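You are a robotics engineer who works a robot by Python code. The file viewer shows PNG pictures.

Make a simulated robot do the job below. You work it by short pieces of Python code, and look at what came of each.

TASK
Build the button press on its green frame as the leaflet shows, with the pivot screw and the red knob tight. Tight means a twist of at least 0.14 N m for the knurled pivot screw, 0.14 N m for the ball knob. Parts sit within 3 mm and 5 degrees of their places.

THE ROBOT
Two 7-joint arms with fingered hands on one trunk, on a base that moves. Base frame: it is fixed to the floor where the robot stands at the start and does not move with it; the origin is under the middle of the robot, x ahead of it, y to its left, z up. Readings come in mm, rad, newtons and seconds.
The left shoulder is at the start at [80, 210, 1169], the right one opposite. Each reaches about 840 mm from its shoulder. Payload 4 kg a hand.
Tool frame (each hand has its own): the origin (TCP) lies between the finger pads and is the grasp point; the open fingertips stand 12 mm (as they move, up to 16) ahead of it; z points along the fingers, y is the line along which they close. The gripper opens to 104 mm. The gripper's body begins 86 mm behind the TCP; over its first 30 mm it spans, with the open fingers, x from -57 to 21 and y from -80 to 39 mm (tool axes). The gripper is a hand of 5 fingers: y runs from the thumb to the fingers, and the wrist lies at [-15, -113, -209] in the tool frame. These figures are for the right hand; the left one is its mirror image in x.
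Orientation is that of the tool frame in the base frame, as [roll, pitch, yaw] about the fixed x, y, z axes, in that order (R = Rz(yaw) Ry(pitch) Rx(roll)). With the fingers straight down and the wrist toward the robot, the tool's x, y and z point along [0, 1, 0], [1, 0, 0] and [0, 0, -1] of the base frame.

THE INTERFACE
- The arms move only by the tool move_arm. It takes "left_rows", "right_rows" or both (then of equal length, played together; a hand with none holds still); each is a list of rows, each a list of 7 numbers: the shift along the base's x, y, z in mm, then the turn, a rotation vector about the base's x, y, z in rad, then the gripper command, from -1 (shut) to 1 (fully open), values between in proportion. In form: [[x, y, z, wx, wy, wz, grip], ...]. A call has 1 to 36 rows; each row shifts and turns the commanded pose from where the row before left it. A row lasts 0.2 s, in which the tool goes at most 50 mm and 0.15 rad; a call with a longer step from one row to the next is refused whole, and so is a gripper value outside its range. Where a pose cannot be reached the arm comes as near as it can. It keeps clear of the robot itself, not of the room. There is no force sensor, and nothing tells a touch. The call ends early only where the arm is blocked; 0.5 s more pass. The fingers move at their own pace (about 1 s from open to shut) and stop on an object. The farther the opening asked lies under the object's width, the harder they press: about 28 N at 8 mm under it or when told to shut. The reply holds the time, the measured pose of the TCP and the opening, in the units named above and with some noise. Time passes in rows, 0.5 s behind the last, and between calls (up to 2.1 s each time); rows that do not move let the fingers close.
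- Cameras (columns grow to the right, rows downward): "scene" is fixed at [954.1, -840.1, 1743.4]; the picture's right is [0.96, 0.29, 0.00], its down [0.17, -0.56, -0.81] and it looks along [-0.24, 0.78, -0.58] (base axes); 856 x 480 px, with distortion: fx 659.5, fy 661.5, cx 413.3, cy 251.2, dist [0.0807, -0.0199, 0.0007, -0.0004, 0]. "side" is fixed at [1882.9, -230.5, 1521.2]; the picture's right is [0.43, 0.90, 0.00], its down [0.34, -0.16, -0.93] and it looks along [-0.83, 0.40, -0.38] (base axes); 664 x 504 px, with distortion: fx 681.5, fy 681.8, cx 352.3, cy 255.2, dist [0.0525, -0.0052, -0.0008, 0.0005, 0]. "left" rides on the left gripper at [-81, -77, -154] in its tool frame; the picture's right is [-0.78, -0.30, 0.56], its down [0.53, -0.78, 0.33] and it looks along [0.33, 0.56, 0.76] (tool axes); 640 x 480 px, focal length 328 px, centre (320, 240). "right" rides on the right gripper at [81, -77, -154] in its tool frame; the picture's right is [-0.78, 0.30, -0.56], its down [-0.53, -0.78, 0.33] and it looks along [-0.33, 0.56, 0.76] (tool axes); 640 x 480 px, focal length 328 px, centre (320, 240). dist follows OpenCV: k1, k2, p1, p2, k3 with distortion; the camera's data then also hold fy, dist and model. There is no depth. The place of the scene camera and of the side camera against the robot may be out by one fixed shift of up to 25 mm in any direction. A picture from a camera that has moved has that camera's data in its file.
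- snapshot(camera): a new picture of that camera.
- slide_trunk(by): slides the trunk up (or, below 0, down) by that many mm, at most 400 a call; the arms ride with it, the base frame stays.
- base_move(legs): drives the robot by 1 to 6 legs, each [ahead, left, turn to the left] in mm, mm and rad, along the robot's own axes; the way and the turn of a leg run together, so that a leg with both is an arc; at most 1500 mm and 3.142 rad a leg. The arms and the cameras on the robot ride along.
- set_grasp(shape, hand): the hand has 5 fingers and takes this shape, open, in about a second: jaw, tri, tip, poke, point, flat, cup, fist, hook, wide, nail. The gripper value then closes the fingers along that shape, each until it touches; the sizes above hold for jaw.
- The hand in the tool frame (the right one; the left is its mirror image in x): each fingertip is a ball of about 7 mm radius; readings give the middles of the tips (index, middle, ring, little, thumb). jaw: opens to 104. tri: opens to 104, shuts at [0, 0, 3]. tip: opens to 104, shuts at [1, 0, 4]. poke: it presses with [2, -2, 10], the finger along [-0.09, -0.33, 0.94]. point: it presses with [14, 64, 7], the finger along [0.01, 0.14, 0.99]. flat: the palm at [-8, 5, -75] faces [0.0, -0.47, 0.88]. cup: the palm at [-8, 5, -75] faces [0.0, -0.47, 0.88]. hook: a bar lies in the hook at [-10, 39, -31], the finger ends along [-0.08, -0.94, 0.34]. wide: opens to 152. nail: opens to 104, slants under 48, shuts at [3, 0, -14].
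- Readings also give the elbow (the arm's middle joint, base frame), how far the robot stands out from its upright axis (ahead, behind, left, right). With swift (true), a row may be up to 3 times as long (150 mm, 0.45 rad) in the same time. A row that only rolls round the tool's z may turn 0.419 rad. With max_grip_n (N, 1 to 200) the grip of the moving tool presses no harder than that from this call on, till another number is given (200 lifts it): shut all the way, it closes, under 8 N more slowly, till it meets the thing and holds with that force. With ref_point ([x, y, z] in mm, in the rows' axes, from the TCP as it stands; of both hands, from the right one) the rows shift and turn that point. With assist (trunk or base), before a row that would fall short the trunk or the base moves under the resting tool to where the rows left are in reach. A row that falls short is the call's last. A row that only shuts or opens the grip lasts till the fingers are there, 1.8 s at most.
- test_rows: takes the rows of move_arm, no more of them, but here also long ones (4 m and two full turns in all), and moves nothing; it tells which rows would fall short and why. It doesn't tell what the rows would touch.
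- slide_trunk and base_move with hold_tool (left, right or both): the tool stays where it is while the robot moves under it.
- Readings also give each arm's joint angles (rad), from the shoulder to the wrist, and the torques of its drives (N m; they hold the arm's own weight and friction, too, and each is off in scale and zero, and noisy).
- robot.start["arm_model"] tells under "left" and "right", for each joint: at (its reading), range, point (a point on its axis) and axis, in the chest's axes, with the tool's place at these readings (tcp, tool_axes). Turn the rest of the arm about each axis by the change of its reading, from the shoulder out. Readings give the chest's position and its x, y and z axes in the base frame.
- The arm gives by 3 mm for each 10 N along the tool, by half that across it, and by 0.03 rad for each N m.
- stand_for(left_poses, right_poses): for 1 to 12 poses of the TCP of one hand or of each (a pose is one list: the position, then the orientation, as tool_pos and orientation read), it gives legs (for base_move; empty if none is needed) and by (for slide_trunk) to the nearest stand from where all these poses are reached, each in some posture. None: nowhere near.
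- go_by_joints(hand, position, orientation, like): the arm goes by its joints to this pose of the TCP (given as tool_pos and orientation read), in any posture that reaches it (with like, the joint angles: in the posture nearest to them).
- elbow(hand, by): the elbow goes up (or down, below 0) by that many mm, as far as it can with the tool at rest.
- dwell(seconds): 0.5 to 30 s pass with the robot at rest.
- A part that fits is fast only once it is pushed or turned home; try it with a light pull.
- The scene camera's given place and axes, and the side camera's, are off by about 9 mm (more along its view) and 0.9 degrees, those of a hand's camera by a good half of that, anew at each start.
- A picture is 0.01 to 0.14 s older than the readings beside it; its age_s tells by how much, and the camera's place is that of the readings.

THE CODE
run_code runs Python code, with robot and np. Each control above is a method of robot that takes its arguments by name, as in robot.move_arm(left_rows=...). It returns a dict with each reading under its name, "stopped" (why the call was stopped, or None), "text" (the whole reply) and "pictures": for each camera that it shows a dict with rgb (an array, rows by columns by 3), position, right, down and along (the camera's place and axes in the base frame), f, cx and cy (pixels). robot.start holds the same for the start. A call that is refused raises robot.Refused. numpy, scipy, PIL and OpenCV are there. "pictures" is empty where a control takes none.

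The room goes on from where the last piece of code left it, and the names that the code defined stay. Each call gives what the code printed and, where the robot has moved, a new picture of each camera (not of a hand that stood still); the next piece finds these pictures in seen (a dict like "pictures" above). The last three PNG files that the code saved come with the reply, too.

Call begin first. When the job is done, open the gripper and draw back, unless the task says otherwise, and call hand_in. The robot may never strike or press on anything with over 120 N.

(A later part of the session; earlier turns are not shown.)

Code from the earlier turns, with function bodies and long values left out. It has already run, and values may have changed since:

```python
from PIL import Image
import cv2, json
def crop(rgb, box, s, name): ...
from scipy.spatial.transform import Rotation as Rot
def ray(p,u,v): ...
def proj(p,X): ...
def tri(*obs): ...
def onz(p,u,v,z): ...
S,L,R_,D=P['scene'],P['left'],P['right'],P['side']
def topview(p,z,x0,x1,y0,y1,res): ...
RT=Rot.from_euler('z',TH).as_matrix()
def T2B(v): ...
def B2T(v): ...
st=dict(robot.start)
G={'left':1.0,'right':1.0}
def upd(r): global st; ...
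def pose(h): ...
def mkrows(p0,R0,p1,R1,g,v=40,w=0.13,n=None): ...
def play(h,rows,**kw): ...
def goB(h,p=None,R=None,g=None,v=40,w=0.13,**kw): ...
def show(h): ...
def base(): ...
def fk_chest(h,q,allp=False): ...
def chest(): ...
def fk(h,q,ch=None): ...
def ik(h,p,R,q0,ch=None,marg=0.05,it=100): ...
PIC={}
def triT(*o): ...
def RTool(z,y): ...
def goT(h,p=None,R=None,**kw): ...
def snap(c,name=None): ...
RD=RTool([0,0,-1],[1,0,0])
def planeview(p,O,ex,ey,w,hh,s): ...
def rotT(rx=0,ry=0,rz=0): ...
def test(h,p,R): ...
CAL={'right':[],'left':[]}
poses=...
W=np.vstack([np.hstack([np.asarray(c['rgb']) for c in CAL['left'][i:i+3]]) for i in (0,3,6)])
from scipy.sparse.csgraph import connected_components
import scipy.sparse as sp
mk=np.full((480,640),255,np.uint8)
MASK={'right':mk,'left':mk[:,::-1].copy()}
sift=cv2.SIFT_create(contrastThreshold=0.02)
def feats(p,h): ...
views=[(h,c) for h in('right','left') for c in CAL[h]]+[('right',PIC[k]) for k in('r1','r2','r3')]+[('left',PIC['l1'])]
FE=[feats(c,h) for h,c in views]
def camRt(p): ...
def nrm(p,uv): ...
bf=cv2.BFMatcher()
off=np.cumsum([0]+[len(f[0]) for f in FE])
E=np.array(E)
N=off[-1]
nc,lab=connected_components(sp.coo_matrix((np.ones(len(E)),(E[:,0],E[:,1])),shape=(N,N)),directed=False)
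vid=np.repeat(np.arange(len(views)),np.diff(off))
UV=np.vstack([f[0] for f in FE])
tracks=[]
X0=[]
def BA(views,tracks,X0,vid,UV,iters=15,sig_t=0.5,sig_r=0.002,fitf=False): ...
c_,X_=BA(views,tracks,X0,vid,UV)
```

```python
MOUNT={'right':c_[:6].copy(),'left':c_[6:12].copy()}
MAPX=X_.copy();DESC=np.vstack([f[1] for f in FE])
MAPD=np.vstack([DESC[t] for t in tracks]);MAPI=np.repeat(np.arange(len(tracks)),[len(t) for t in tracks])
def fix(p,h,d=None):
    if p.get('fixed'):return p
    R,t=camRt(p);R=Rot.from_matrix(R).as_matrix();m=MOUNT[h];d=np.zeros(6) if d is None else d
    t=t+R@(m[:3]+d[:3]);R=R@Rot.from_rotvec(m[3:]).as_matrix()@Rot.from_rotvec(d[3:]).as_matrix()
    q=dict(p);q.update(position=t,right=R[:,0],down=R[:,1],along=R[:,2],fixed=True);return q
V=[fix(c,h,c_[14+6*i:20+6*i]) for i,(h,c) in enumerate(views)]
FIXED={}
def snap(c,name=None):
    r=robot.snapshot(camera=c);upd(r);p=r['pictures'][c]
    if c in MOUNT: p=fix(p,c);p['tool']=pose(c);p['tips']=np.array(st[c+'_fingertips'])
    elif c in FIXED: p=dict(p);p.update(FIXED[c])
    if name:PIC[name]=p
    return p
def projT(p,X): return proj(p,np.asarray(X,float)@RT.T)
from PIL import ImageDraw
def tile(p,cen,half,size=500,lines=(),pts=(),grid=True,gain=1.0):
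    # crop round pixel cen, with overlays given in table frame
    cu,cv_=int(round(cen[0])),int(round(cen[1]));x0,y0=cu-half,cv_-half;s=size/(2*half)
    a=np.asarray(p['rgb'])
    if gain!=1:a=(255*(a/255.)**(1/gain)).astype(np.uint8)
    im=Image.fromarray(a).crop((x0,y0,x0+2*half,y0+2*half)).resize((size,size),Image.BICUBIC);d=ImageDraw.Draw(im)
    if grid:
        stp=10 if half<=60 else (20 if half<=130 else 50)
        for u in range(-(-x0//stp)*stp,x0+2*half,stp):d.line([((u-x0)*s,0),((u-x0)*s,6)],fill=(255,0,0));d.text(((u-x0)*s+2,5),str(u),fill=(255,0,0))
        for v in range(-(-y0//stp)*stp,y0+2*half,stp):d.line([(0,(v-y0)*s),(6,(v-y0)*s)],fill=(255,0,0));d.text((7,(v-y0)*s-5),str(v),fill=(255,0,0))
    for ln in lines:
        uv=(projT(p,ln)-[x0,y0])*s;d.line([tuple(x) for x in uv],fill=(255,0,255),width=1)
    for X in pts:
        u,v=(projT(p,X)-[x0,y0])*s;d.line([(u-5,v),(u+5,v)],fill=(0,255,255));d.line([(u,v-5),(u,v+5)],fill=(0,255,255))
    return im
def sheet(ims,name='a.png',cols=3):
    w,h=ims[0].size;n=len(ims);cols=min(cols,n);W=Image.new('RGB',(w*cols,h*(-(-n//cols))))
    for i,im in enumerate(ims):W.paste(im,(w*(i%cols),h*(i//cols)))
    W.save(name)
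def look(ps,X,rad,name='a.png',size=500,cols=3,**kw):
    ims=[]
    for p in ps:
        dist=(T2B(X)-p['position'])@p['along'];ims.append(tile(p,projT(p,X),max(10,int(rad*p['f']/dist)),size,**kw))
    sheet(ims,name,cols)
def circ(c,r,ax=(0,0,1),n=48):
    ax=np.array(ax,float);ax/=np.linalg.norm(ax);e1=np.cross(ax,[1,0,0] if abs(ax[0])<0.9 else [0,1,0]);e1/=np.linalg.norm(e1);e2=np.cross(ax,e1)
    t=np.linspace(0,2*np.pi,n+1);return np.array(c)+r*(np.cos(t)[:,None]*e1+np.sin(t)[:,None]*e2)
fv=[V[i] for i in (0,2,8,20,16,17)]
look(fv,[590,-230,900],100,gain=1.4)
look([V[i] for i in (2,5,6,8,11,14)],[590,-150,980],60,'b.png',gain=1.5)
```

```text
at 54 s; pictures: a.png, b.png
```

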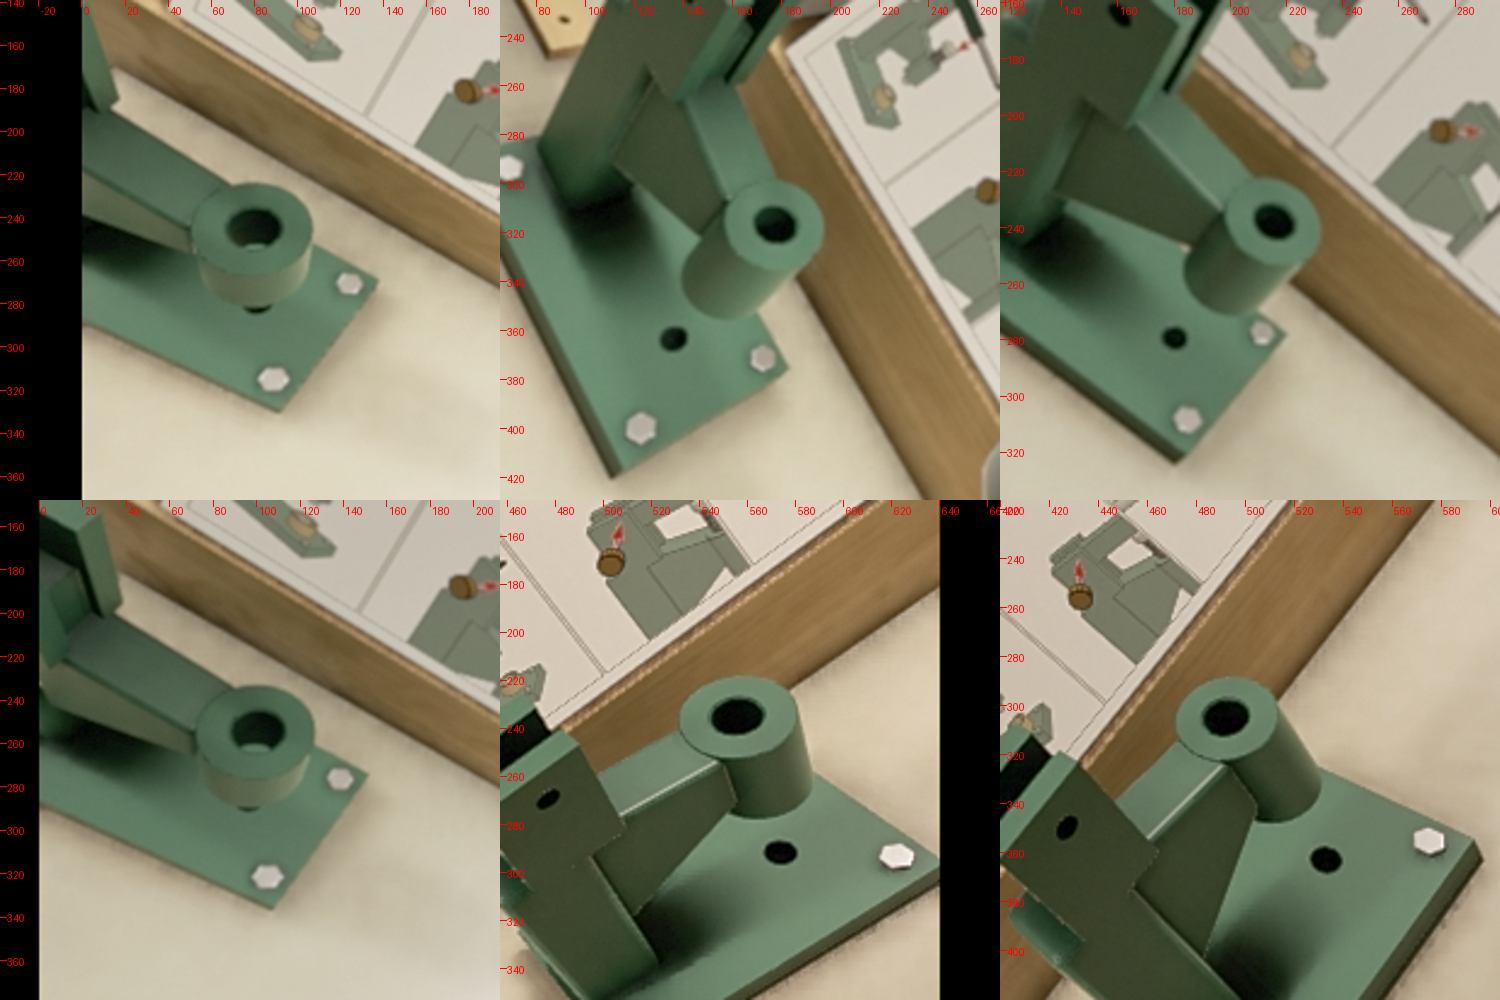

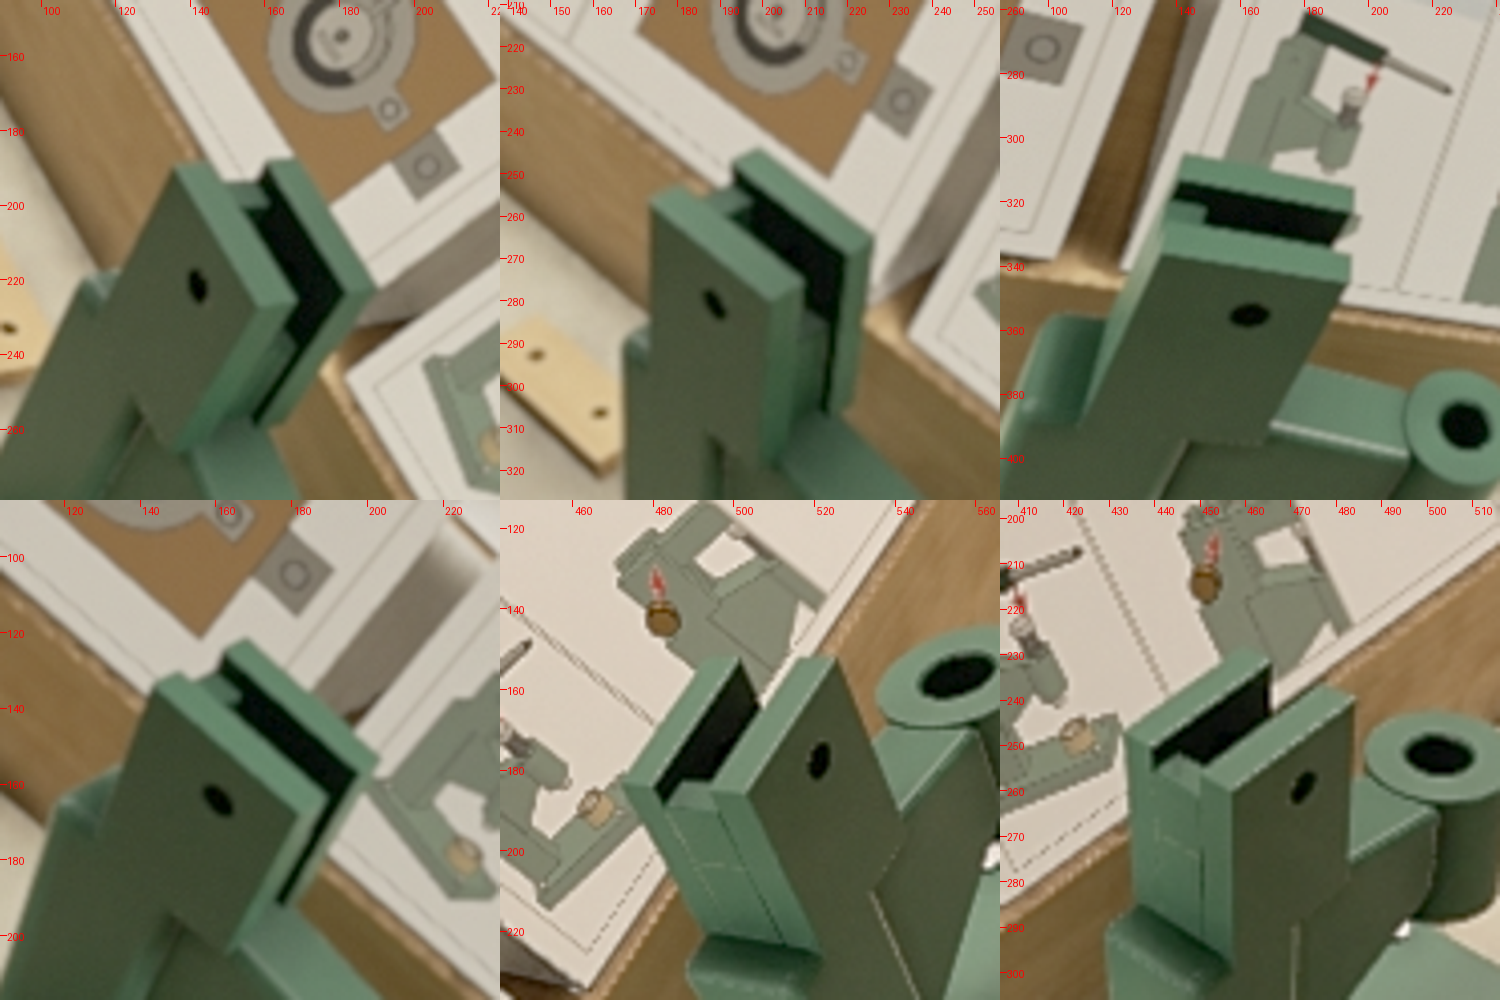

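```python
SH={}
def look(ps,X,rad,name='a.png',size=500,cols=3,**kw):
    ims=[];meta=[]
    for p in ps:
        dist=(T2B(X)-p['position'])@p['along'];cen=projT(p,X);half=max(10,int(rad*p['f']/dist))
        ims.append(tile(p,cen,half,size,**kw));meta.append((p,int(round(cen[0]))-half,int(round(cen[1]))-half,size/(2*half)))
    sheet(ims,name,cols);SH[name[0]]=(meta,size,min(cols,len(ps)))
def spx(n,X,Y):
    meta,size,cols=SH[n];i=int(Y//size)*cols+int(X//size);p,x0,y0,s=meta[i]
    return (p,x0+(X%size)/s,y0+(Y%size)/s)
def pk(n,*xy,lab=''):
    X,e=triT(*[spx(n,*a) for a in xy]);print(lab,X,'err',np.abs(e).max());return X
def onplane(o,ax,val):
    p,u,v=o;c,d=ray(p,u,v);c=B2T(c);d=B2T(d);return (c+d*(val-c[ax])/d[ax]).round(1)
def pz(n,xy,z,lab=''):
    X=onplane(spx(n,*xy),2,z);print(lab,X);return X
look(fv,[590,-230,900],100,gain=1.4)
look([V[i] for i in (2,5,6,8,11,14)],[590,-150,980],60,'b.png',gain=1.5)
GT=pk('a',(254,228),(774,224),(1273,221),(258,731),(737,716),(1226,718),lab='guide top')
BH=pk('a',(674,339),(1174,338),(781,853),(1326,860),lab='base hole')
pk('a',(280,411),(621,472),(1180,455),(273,909),lab='base near right')
pk('a',(378,283),(789,368),(1286,335),(368,774),lab='base far right')
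pk('a',(273,379),(641,428),(1187,419),(267,877),(897,856),(1429,841),lab='bolt near right')
PH=pk('b',(197,286),(715,304),(1250,315),(218,801),(819,761),(1302,788),lab='pivot hole')
A1=pk('b',(177,168),(650,201),(1164,252),(156,685),(747,794),(1231,789),lab='near cheek, near left')
A2=pk('b',(262,308),(773,305),(1350,283),(298,814),(835,657),(1355,696),lab='near cheek, near right')
A3=pk('b',(297,301),(805,281),(1352,256),(327,795),(804,658),(1328,685),lab='near cheek, far right')
A4=pk('b',(345,291),(846,255),(1352,210),(356,772),(740,658),(1270,662),lab='far cheek, near right')
A5=pk('b',(377,287),(875,236),(1354,187),(379,757),(712,659),(1246,650),lab='far cheek, far right')
A6=pk('b',(293,160),(757,149),(1183,155),(245,639),(622,785),(1126,737),lab='far cheek, far left')
pk('b',(269,208),(753,203),(1206,207),(241,694),lab='stop far right top')
for xy in [(192,228),(313,228),(226,228),(282,228)]:pz('a',xy,GT[2])
for xy in [(765,853),(797,853)]:pz('a',xy,BH[2])
import os;os.remove('a.png');os.remove('b.png')
```

```text
guide top [ 592.4 -230.2  920.9] err 0.5
base hole [ 592.1 -230.4  801.7] err 0.3
base near right [ 553.1 -268.9  793.5] err 1.0
base far right [ 630.4 -269.9  801.7] err 1.0
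bolt near right [ 563.1 -258.8  805.6] err 0.3
pivot hole [ 577.7 -153.3  972.8] err 0.6
near cheek, near left [ 578.5 -130.4  988.1] err 0.6
near cheek, near right [ 578.  -171.2  988. ] err 1.0
near cheek, far right [ 586.2 -171.3  988.5] err 1.1
far cheek, near right [ 600.  -170.5  988.4] err 0.6
far cheek, far right [ 608.  -170.9  988.6] err 0.7
far cheek, far left [ 608.8 -130.   987.7] err 0.6
stop far right top [ 600.5 -138.4  980.8] err 0.8
 [ 582.2 -215.1  920.9]
 [ 603.2 -245.6  920.9]
 [ 587.8 -223.2  920.9]
 [ 597.5 -237.3  920.9]
 [ 596.  -225.8  801.7]
 [ 588.1 -235.   801.7]
at 54 s; pictures: none, as the robot has not moved
```

```python
def go(h,p,e=None,R=None,name=None,**kw):
    if R is None and e is not None:R=rotT(*e)@RD
    r=goT(h,p,R,**kw)
    if name: snap(h,name)
    return r
go('right',[470,-520,990],(0,0,-20),name='p1');show('right')
go('right',[480,-560,930],(0,0,-20),name='p2');show('right')
go('right',[450,-400,930],(0,0,-25),name='p3');show('right')
go('right',[440,-330,900],(0,-10,-25),name='p4');show('right')
sheet([Image.fromarray(np.asarray(PIC[k]['rgb'])) for k in('p1','p2','p3','p4')],'a.png',2)
```

```text
right T pos [ 470.1 -521.2  987.5] z [-0.003 -0.006 -1.   ] y [ 0.939 -0.345 -0.001] gap 103.6 q [0.658, 0.593, 0.192, 1.522, 0.183, -1.527, -0.457]
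right T pos [ 481.4 -557.9  929.1] z [-0.001  0.    -1.   ] y [ 0.939 -0.343 -0.001] gap 103.6 q [0.707, 0.609, 0.215, 1.279, 0.218, -1.326, -0.562]
right T pos [ 448.7 -401.8  930.3] z [ 0.002  0.003 -1.   ] y [ 0.907 -0.421  0.   ] gap 103.6 q [0.433, 0.206, 0.127, 1.82, 0.059, -1.382, -0.126]
right T pos [ 439.  -331.1  900.7] z [ 0.16  -0.073 -0.984] y [ 0.891 -0.418  0.176] gap 103.6 q [0.295, -0.12, 0.016, 1.944, -0.105, -1.005, 0.141]
at 59 s; pictures: scene, right, side, a.png
```

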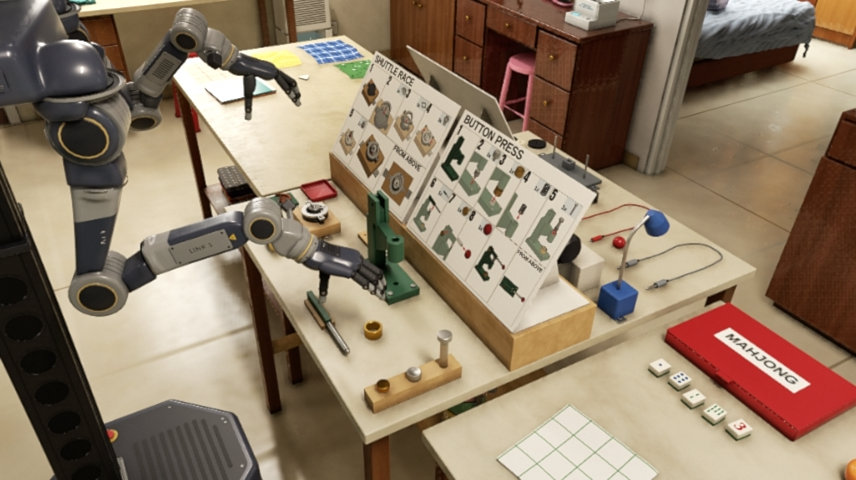

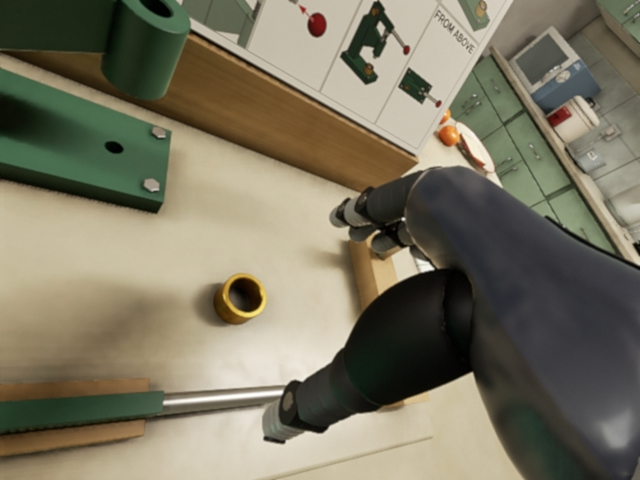

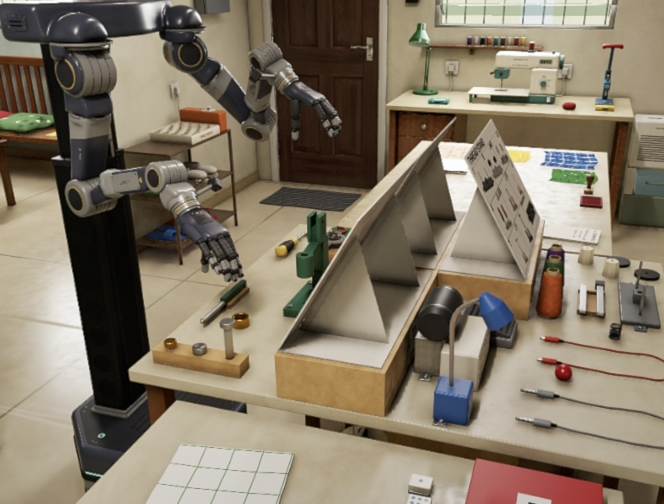

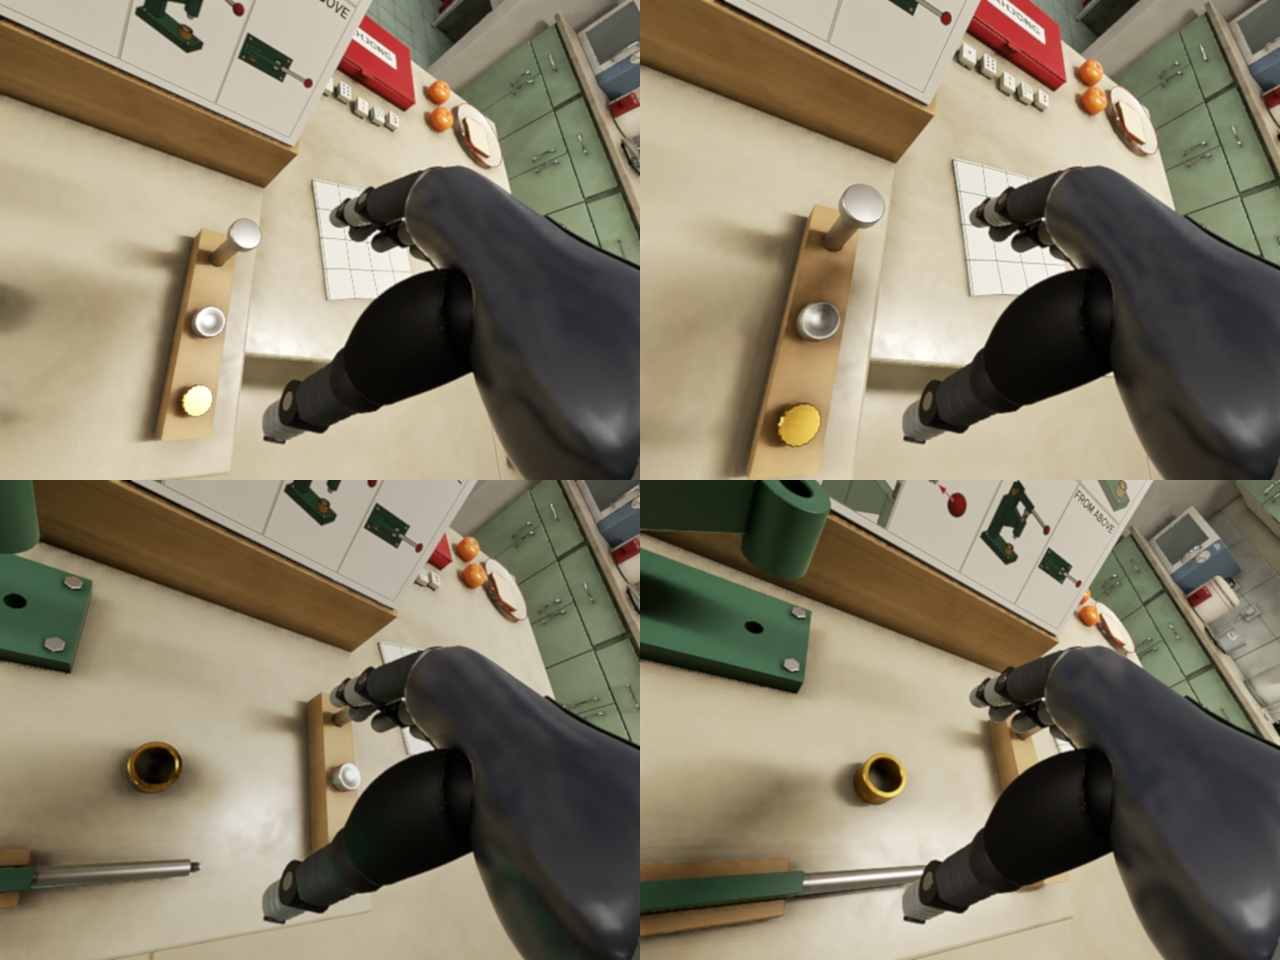

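```python
go('right',[400,-300,870],(0,-25,-10),name='p5');show('right')
go('right',[420,-260,900],(0,-10,0),name='p6');show('right')
L0=fix(L,'left')
look([PIC['p1'],PIC['p2'],PIC['p3'],L0,V[12],fix(R_,'right')],[480,-503,830],85,'a.png')
look([PIC['p3'],PIC['p4'],PIC['p5'],V[0],V[8],L0],[481,-330,800],35,'b.png')
sheet([Image.fromarray(np.asarray(PIC[k]['rgb'])) for k in('p5','p6')],'c.png',2)
```

```text
right T pos [ 400.8 -300.8  868.2] z [ 0.412 -0.075 -0.908] y [ 0.894 -0.156  0.419] gap 103.6 q [0.084, -0.483, 0.237, 1.908, 0.442, -0.379, -0.377]
right T pos [ 420.9 -260.2  901.5] z [ 0.173 -0.004 -0.985] y [ 0.985 -0.     0.173] gap 103.6 q [0.072, -0.229, 0.209, 2.025, 0.278, -1.009, -0.309]
at 62 s; pictures: scene, right, side, a.png, b.png, c.png
```

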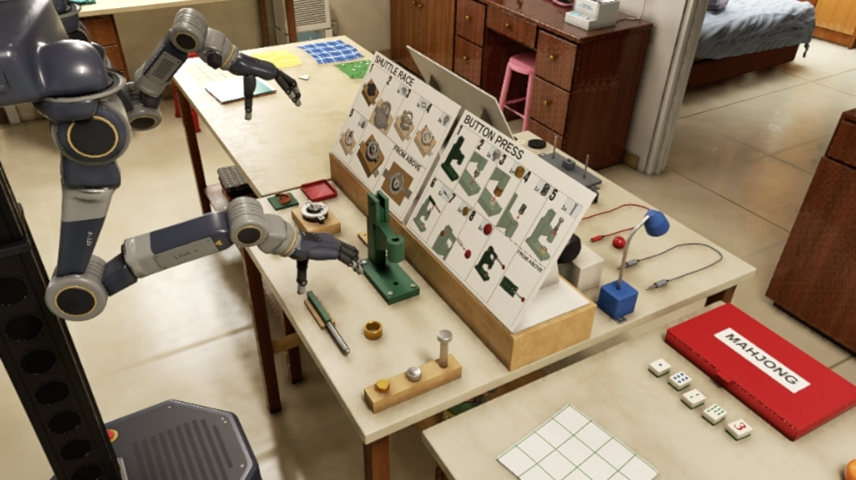

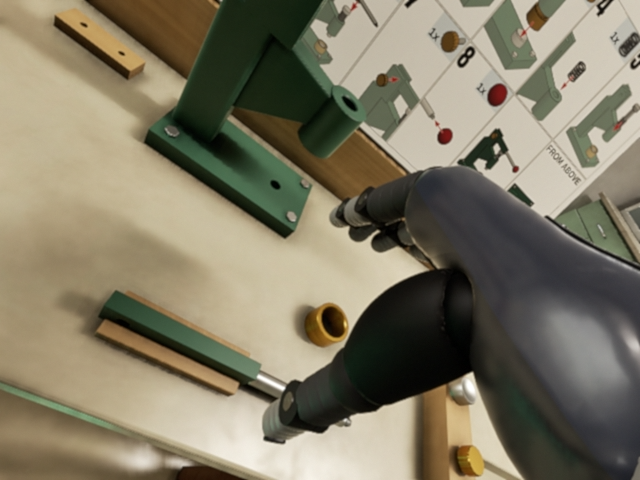

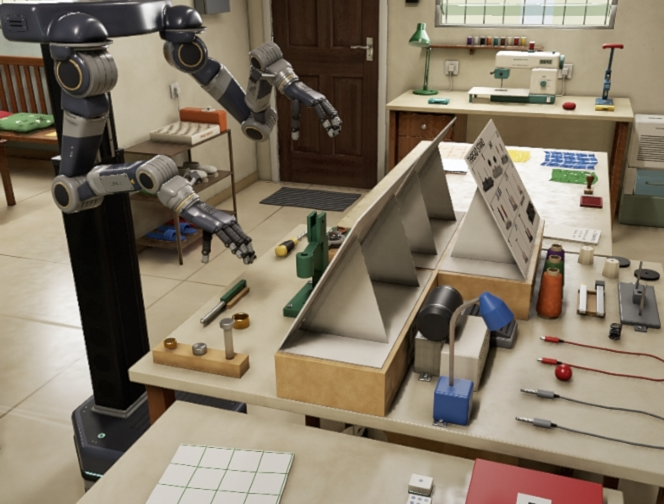

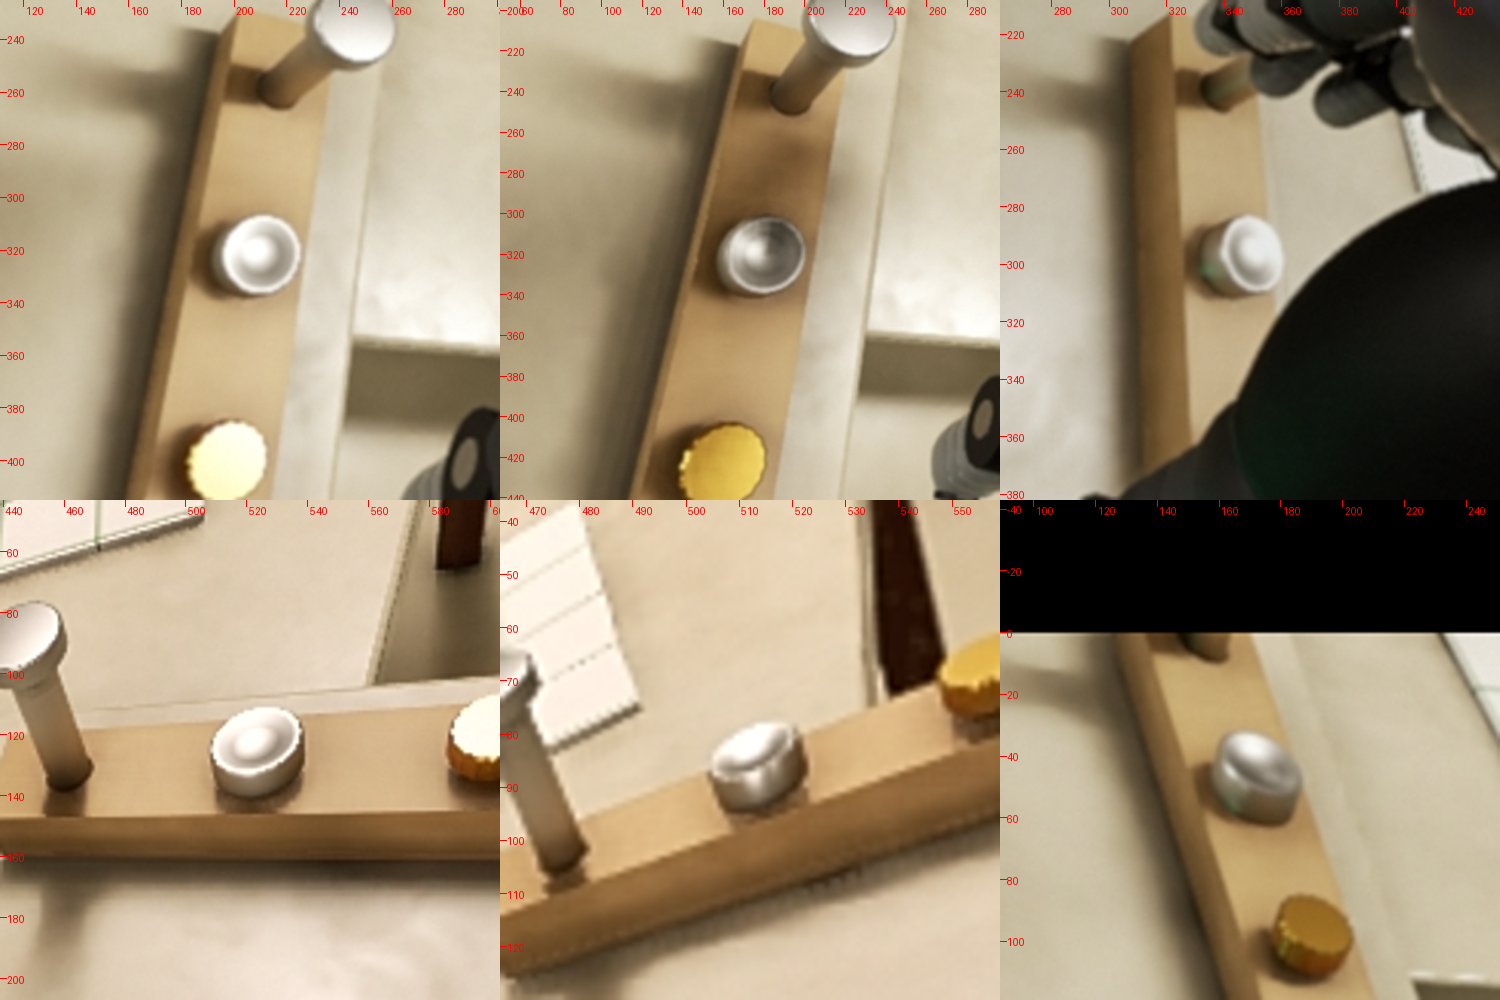

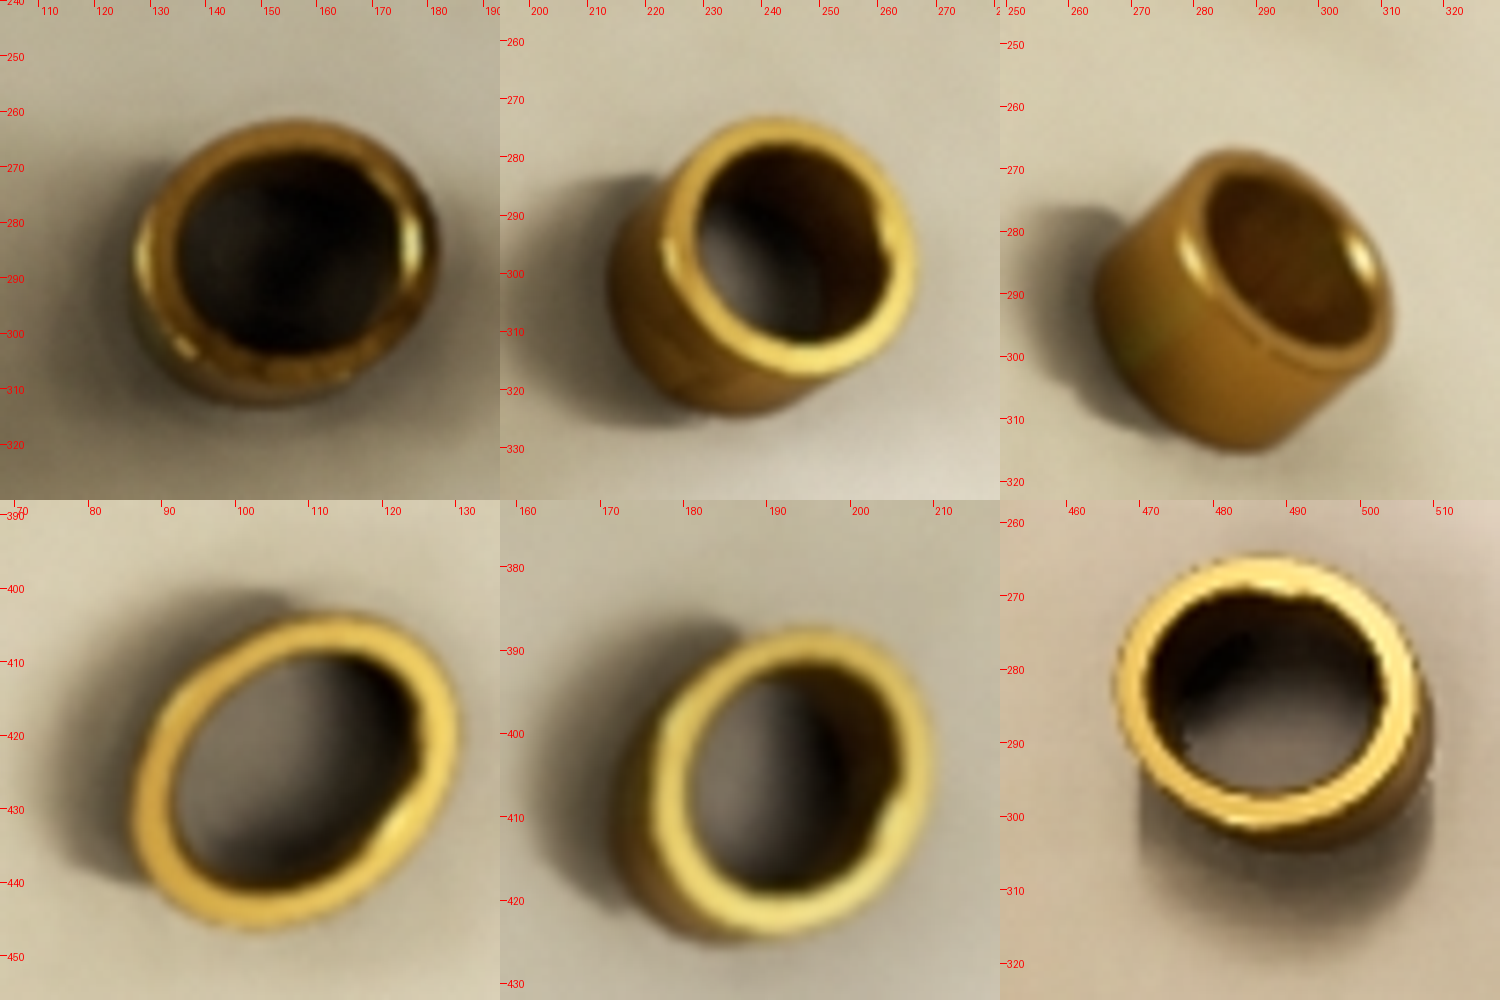

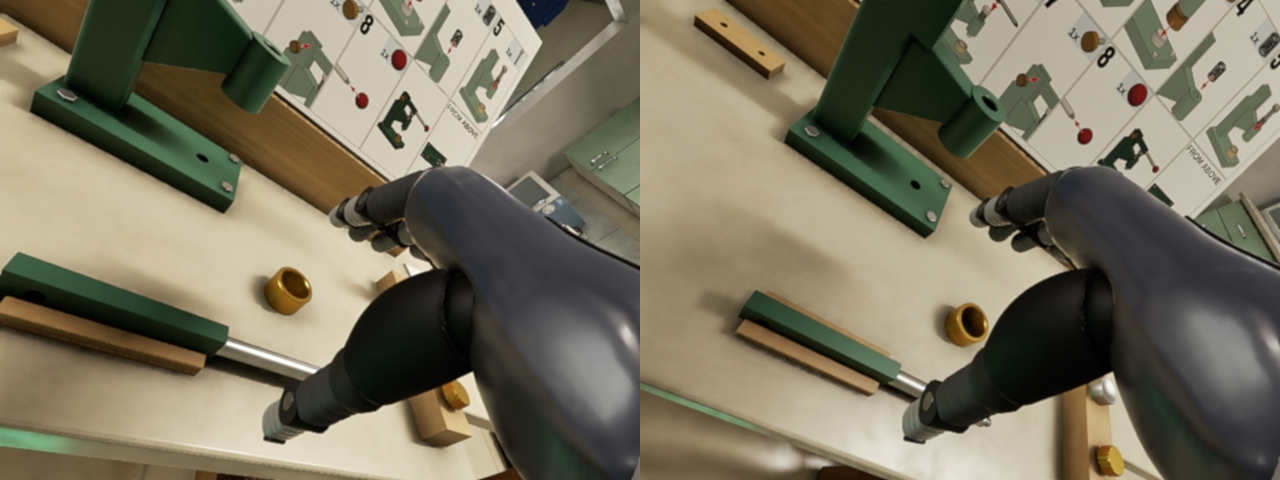

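```python
DT=pk('a',(260,254),(765,254),(1251,253),(256,741),(756,749),(1258,763),lab='die top')
ST=pk('a',(228,463),(723,464),(1312,926),lab='screw top')
CT=pk('b',(287,252),(789,244),(1291,262),(297,772),(793,780),(1265,692),lab='collar top')
RTOP=triT((PIC['p1'],244,234),(PIC['p2'],222,204),(L0,446,88));print('ram top',RTOP);RTOP=RTOP[0]
print('block corners',triT((PIC['p1'],201,229),(PIC['p2'],175,205),(PIC['p3'],322,213)),)
print(onplane(spx('a',1130,42),0,B2T(T2B([566,0,0]))[0]))
def cyl(c,r,h,ax=(0,0,1)): return [circ(c,r,ax),circ(np.array(c)-np.array(ax)*h,r,ax)]
ln=cyl(DT,12.5,13)+cyl(ST,11,12)+cyl(RTOP,12,10)+[circ([RTOP[0],RTOP[1],811],7)]
look([PIC['p1'],PIC['p2'],PIC['p3'],L0,V[12],fix(R_,'right')],[480,-503,835],100,'a.png',lines=ln)
look([PIC['p3'],PIC['p4'],PIC['p5'],V[0],V[8],L0],[481,-330,800],35,'b.png',lines=cyl(CT,17,21)+[circ(CT,13.3)])
look([PIC['p3'],PIC['p4'],PIC['p5'],PIC['p6'],V[19],L0],[410,-275,800],115,'c.png',gain=1.4)
```

```text
die top [ 479.8 -507.8  825.7] err 1.5
screw top [ 415.5 -507.7  824. ] err 1.7
collar top [ 481.  -336.2  801.4] err 2.1
ram top (array([ 542.5, -507.1,  892.1]), [[1.0, 0.3], [-1.0, -0.6], [0.1, 0.2]])
block corners (array([ 573.8, -489.7,  810.3]), [[1.0, -0.1], [-1.1, -0.3], [-0.2, 0.3]])
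[ 566.  -479.1  796.2]
at 62 s; pictures: a.png, b.png, c.png
```

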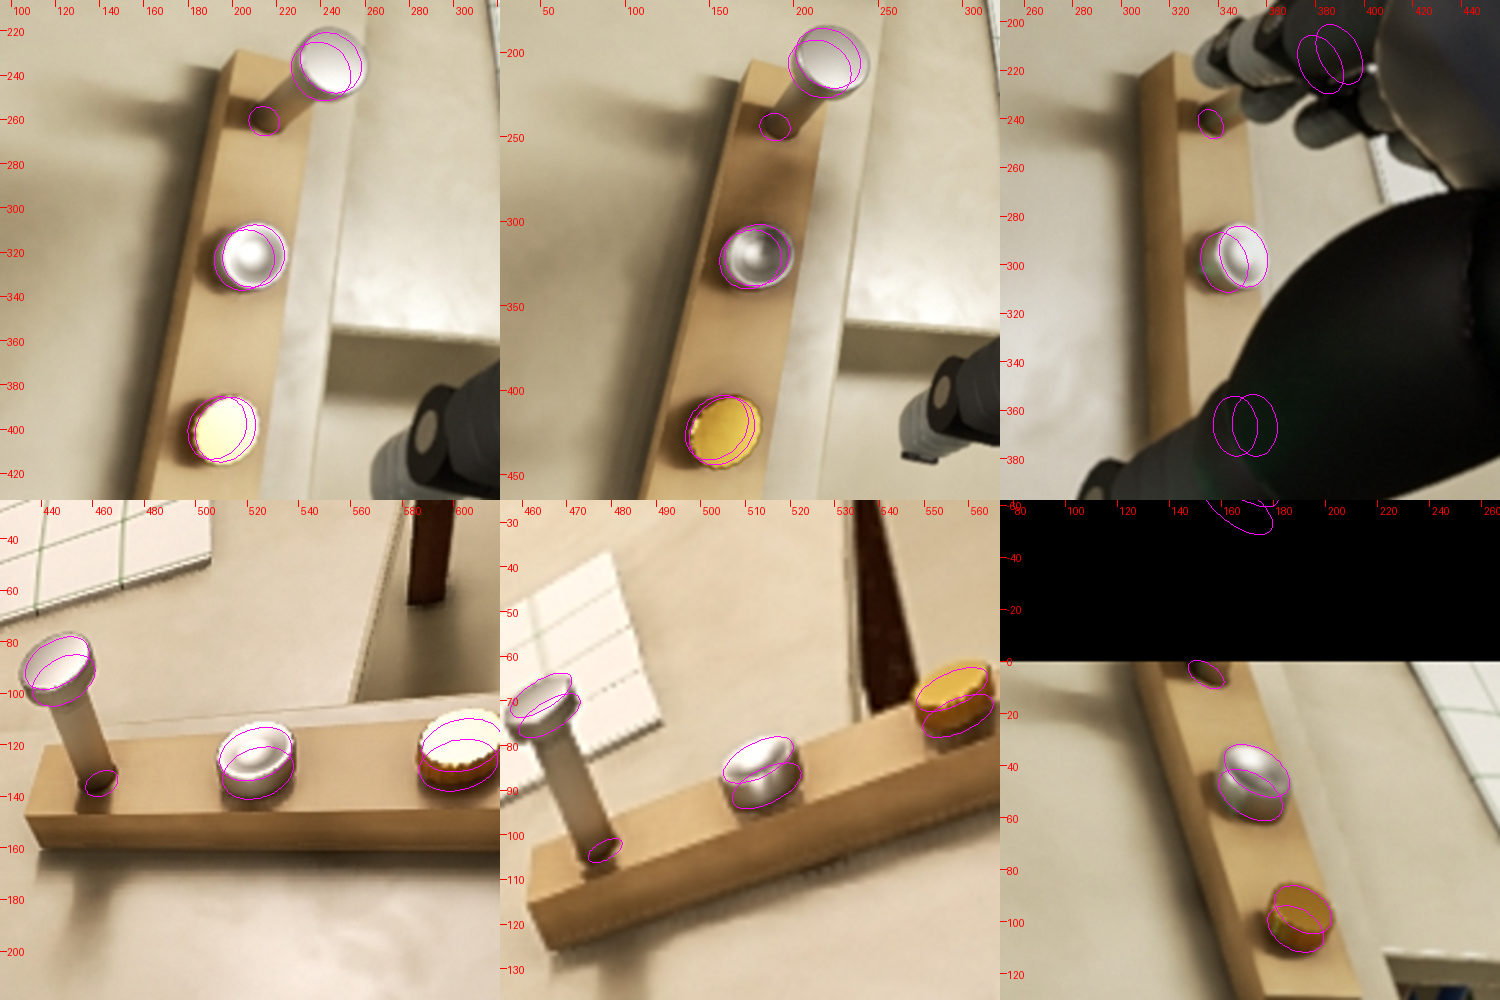

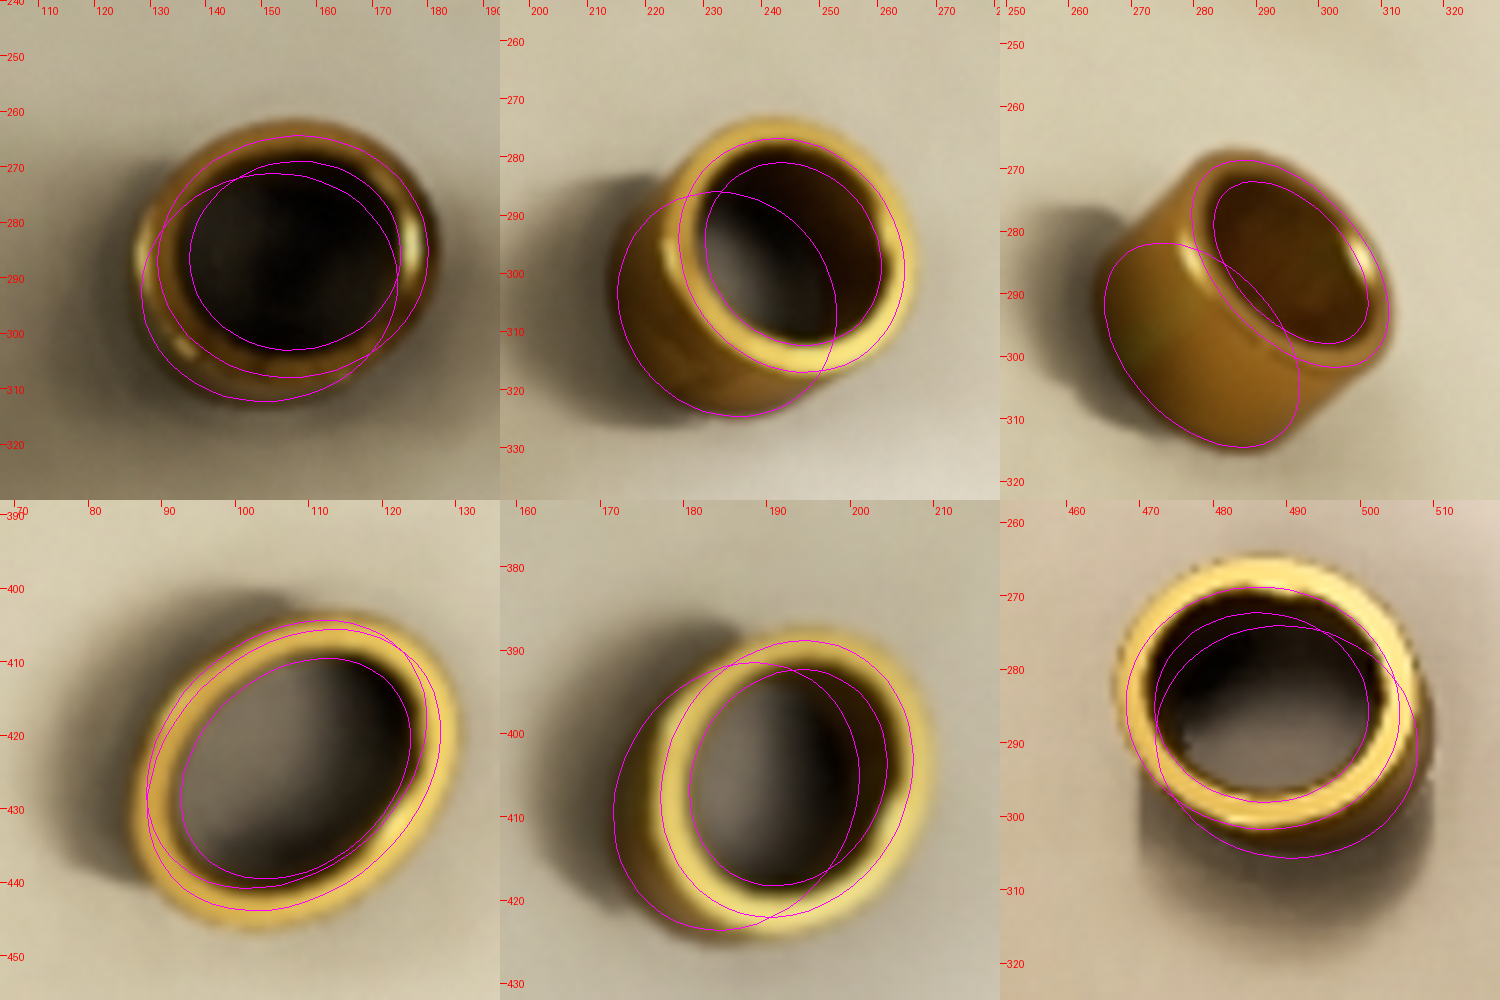

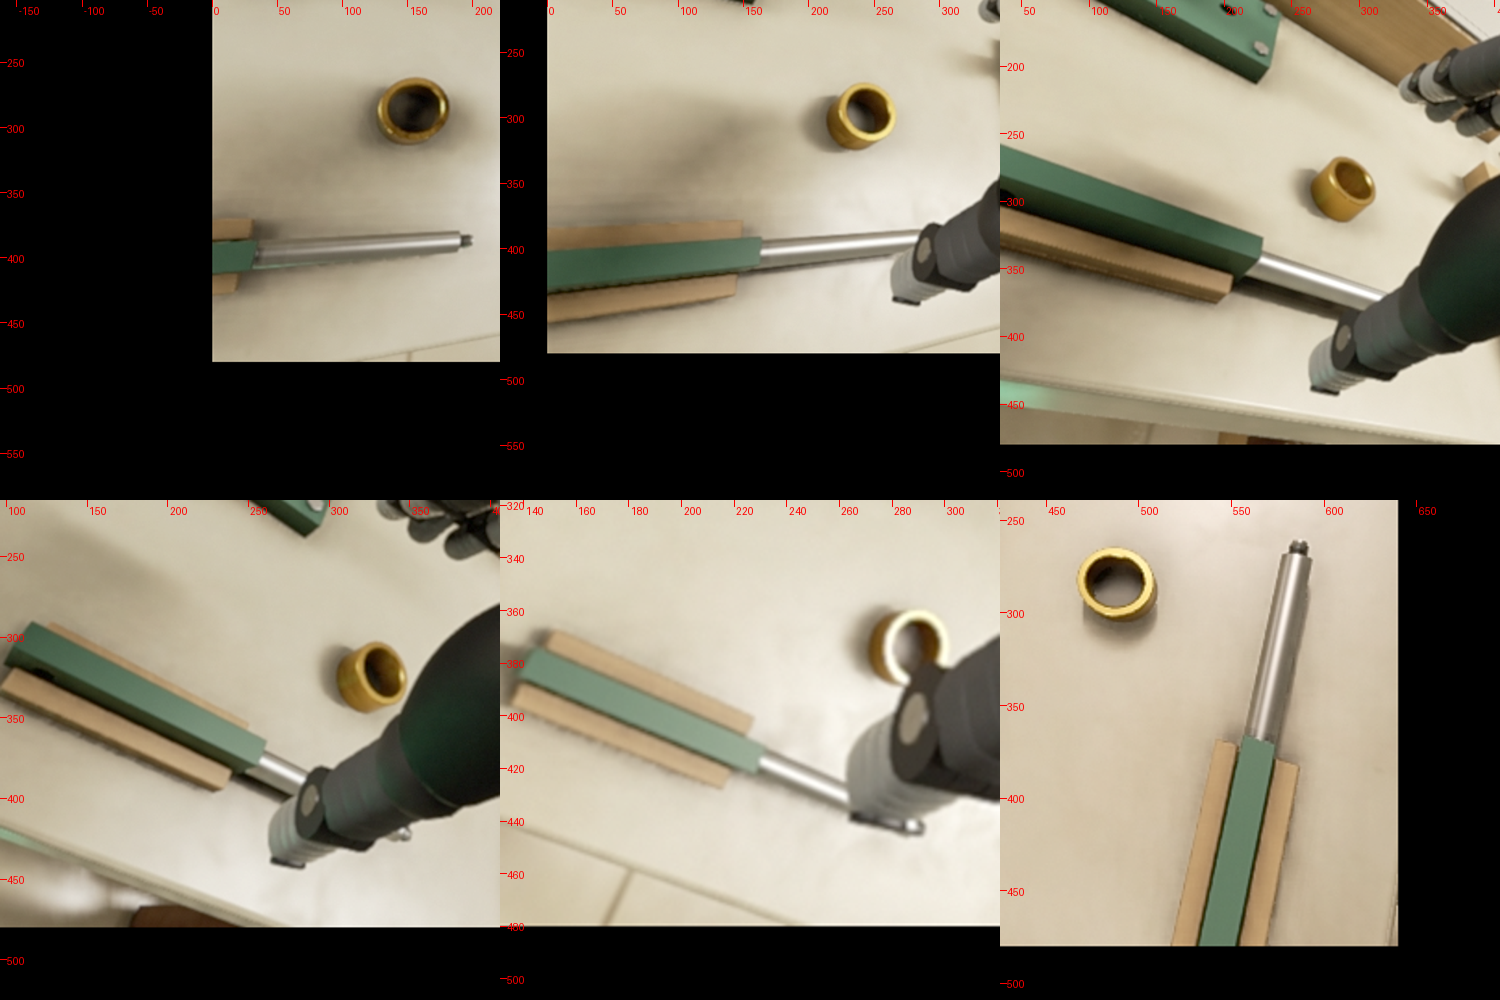

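```python
go('right',[450,-380,1000],(0,-10,0))
SHP={};ims=[]
def grip(h,g,**kw):
    r=upd(robot.move_arm(**{h+'_rows':[[0,0,0,0,0,0,float(g)]]},**kw));G[h]=g;return r
def shape(h,s):
    r=upd(robot.set_grasp(shape=s,hand=h));G[h]=1.0;return r
def gmm(mm): return mm/52.-1
for s in ('tip','tri','nail','jaw'):
    shape('right',s)
    for mm in (104,50,36,25,12):
        grip('right',gmm(mm));print(s,mm,st['right_finger_gap'],st['right_fingertips']);SHP[s,mm]=np.array(st['right_fingertips'])
        if mm==25:
            ims.append(tile(snap('right'),(380,290),160,400));p=snap('scene');ims.append(tile(p,proj(p,pose('right')[0])+[-25,-25],70,400));p=snap('side');ims.append(tile(p,proj(p,pose('right')[0])+[-10,-25],60,400))
sheet([ims[i] for i in (0,3,6,9,1,4,7,10,2,5,8,11)],'a.png',4)
```

```text
tip 104 103.8 [[-0.7, 57.6, 2.5], [-8.8, -3.6, -47.1], [-24.4, -7.6, -54.4], [-36.1, -7.6, -60.9], [-0.3, -59.7, 2.0]]
tip 50 50.0 [[0.1, 32.1, 4.1], [-8.8, -3.6, -47.1], [-24.4, -7.6, -54.4], [-35.8, -7.3, -62.4], [-0.2, -32.9, 2.2]]
tip 36 33.3 [[0.6, 22.6, 3.9], [-9.4, -4.0, -48.4], [-24.4, -7.6, -54.4], [-35.8, -7.3, -62.4], [0.8, -23.1, 2.9]]
tip 25 23.2 [[1.2, 14.9, 2.6], [-9.4, -4.0, -48.4], [-25.0, -7.1, -55.4], [-36.5, -7.7, -63.2], [-0.5, -15.1, 2.0]]
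tip 12 13.7 [[0.8, 8.1, 2.1], [-8.6, -4.1, -49.1], [-24.6, -6.7, -57.1], [-36.1, -7.9, -62.8], [1.8, -7.6, 1.2]]
tri 104 97.7 [[9.1, 58.3, 2.2], [-7.8, 58.7, 4.2], [-24.0, -7.3, -56.4], [-36.1, -7.8, -62.3], [-0.7, -59.7, 1.3]]
tri 50 49.8 [[8.7, 31.6, 4.3], [-8.8, 33.1, 3.5], [-24.0, -7.3, -56.4], [-35.7, -9.4, -62.5], [-0.6, -32.9, 3.1]]
tri 36 36.2 [[8.8, 24.5, 4.1], [-9.5, 24.9, 2.9], [-23.3, -7.9, -55.2], [-37.2, -8.6, -62.0], [1.1, -25.4, 4.1]]
tri 25 22.4 [[8.8, 17.4, 3.2], [-9.1, 18.0, 4.0], [-25.4, -7.7, -56.4], [-35.8, -8.3, -62.0], [0.3, -18.7, 2.8]]
tri 12 11.6 [[8.9, 12.7, 3.6], [-9.2, 12.7, 3.8], [-24.7, -6.7, -55.7], [-35.8, -8.3, -62.0], [0.1, -12.8, 3.2]]
nail 104 97.9 [[1.4, 58.0, 2.5], [-8.7, -3.0, -46.1], [-24.7, -6.7, -55.7], [-37.5, -7.3, -61.3], [-0.3, -59.4, 0.9]]
nail 50 50.5 [[0.8, 30.5, -12.0], [-9.9, -4.5, -47.5], [-24.4, -7.3, -55.7], [-36.7, -8.1, -62.3], [1.5, -31.2, -12.7]]
nail 36 35.8 [[1.8, 25.0, -13.8], [-9.1, -3.2, -48.1], [-24.7, -7.1, -55.7], [-36.7, -8.6, -61.7], [1.4, -26.3, -14.9]]
nail 25 24.3 [[2.3, 19.2, -14.0], [-8.8, -3.1, -47.7], [-24.7, -7.1, -55.7], [-36.7, -8.6, -61.7], [1.9, -19.0, -15.0]]
nail 12 12.1 [[3.2, 13.4, -13.4], [-10.1, -4.6, -47.3], [-24.7, -7.1, -55.7], [-36.7, -8.6, -61.7], [3.7, -13.8, -15.4]]
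jaw 104 99.0 [[5.4, 58.0, 3.7], [-11.3, 59.5, 4.0], [-26.8, 59.0, -0.3], [-42.8, 56.9, -19.1], [-0.1, -58.8, 1.9]]
jaw 50 46.6 [[6.3, 29.9, 2.7], [-11.8, 30.4, 3.2], [-26.8, 32.6, -0.1], [-41.9, 33.7, -12.1], [0.3, -28.5, 2.0]]
jaw 36 34.2 [[6.1, 24.6, 3.9], [-11.4, 24.6, 4.2], [-27.2, 24.7, 0.5], [-42.5, 27.4, -13.0], [0.3, -24.6, 3.6]]
jaw 25 23.0 [[5.7, 18.8, 3.1], [-11.5, 19.0, 3.5], [-27.5, 20.1, -0.4], [-42.9, 22.0, -11.7], [0.1, -20.2, 3.4]]
jaw 12 10.0 [[6.0, 12.8, 4.8], [-11.1, 12.8, 4.1], [-27.5, 13.7, 0.0], [-42.4, 16.0, -11.9], [0.0, -14.1, 3.1]]
at 89 s; pictures: scene, right, side, a.png
```

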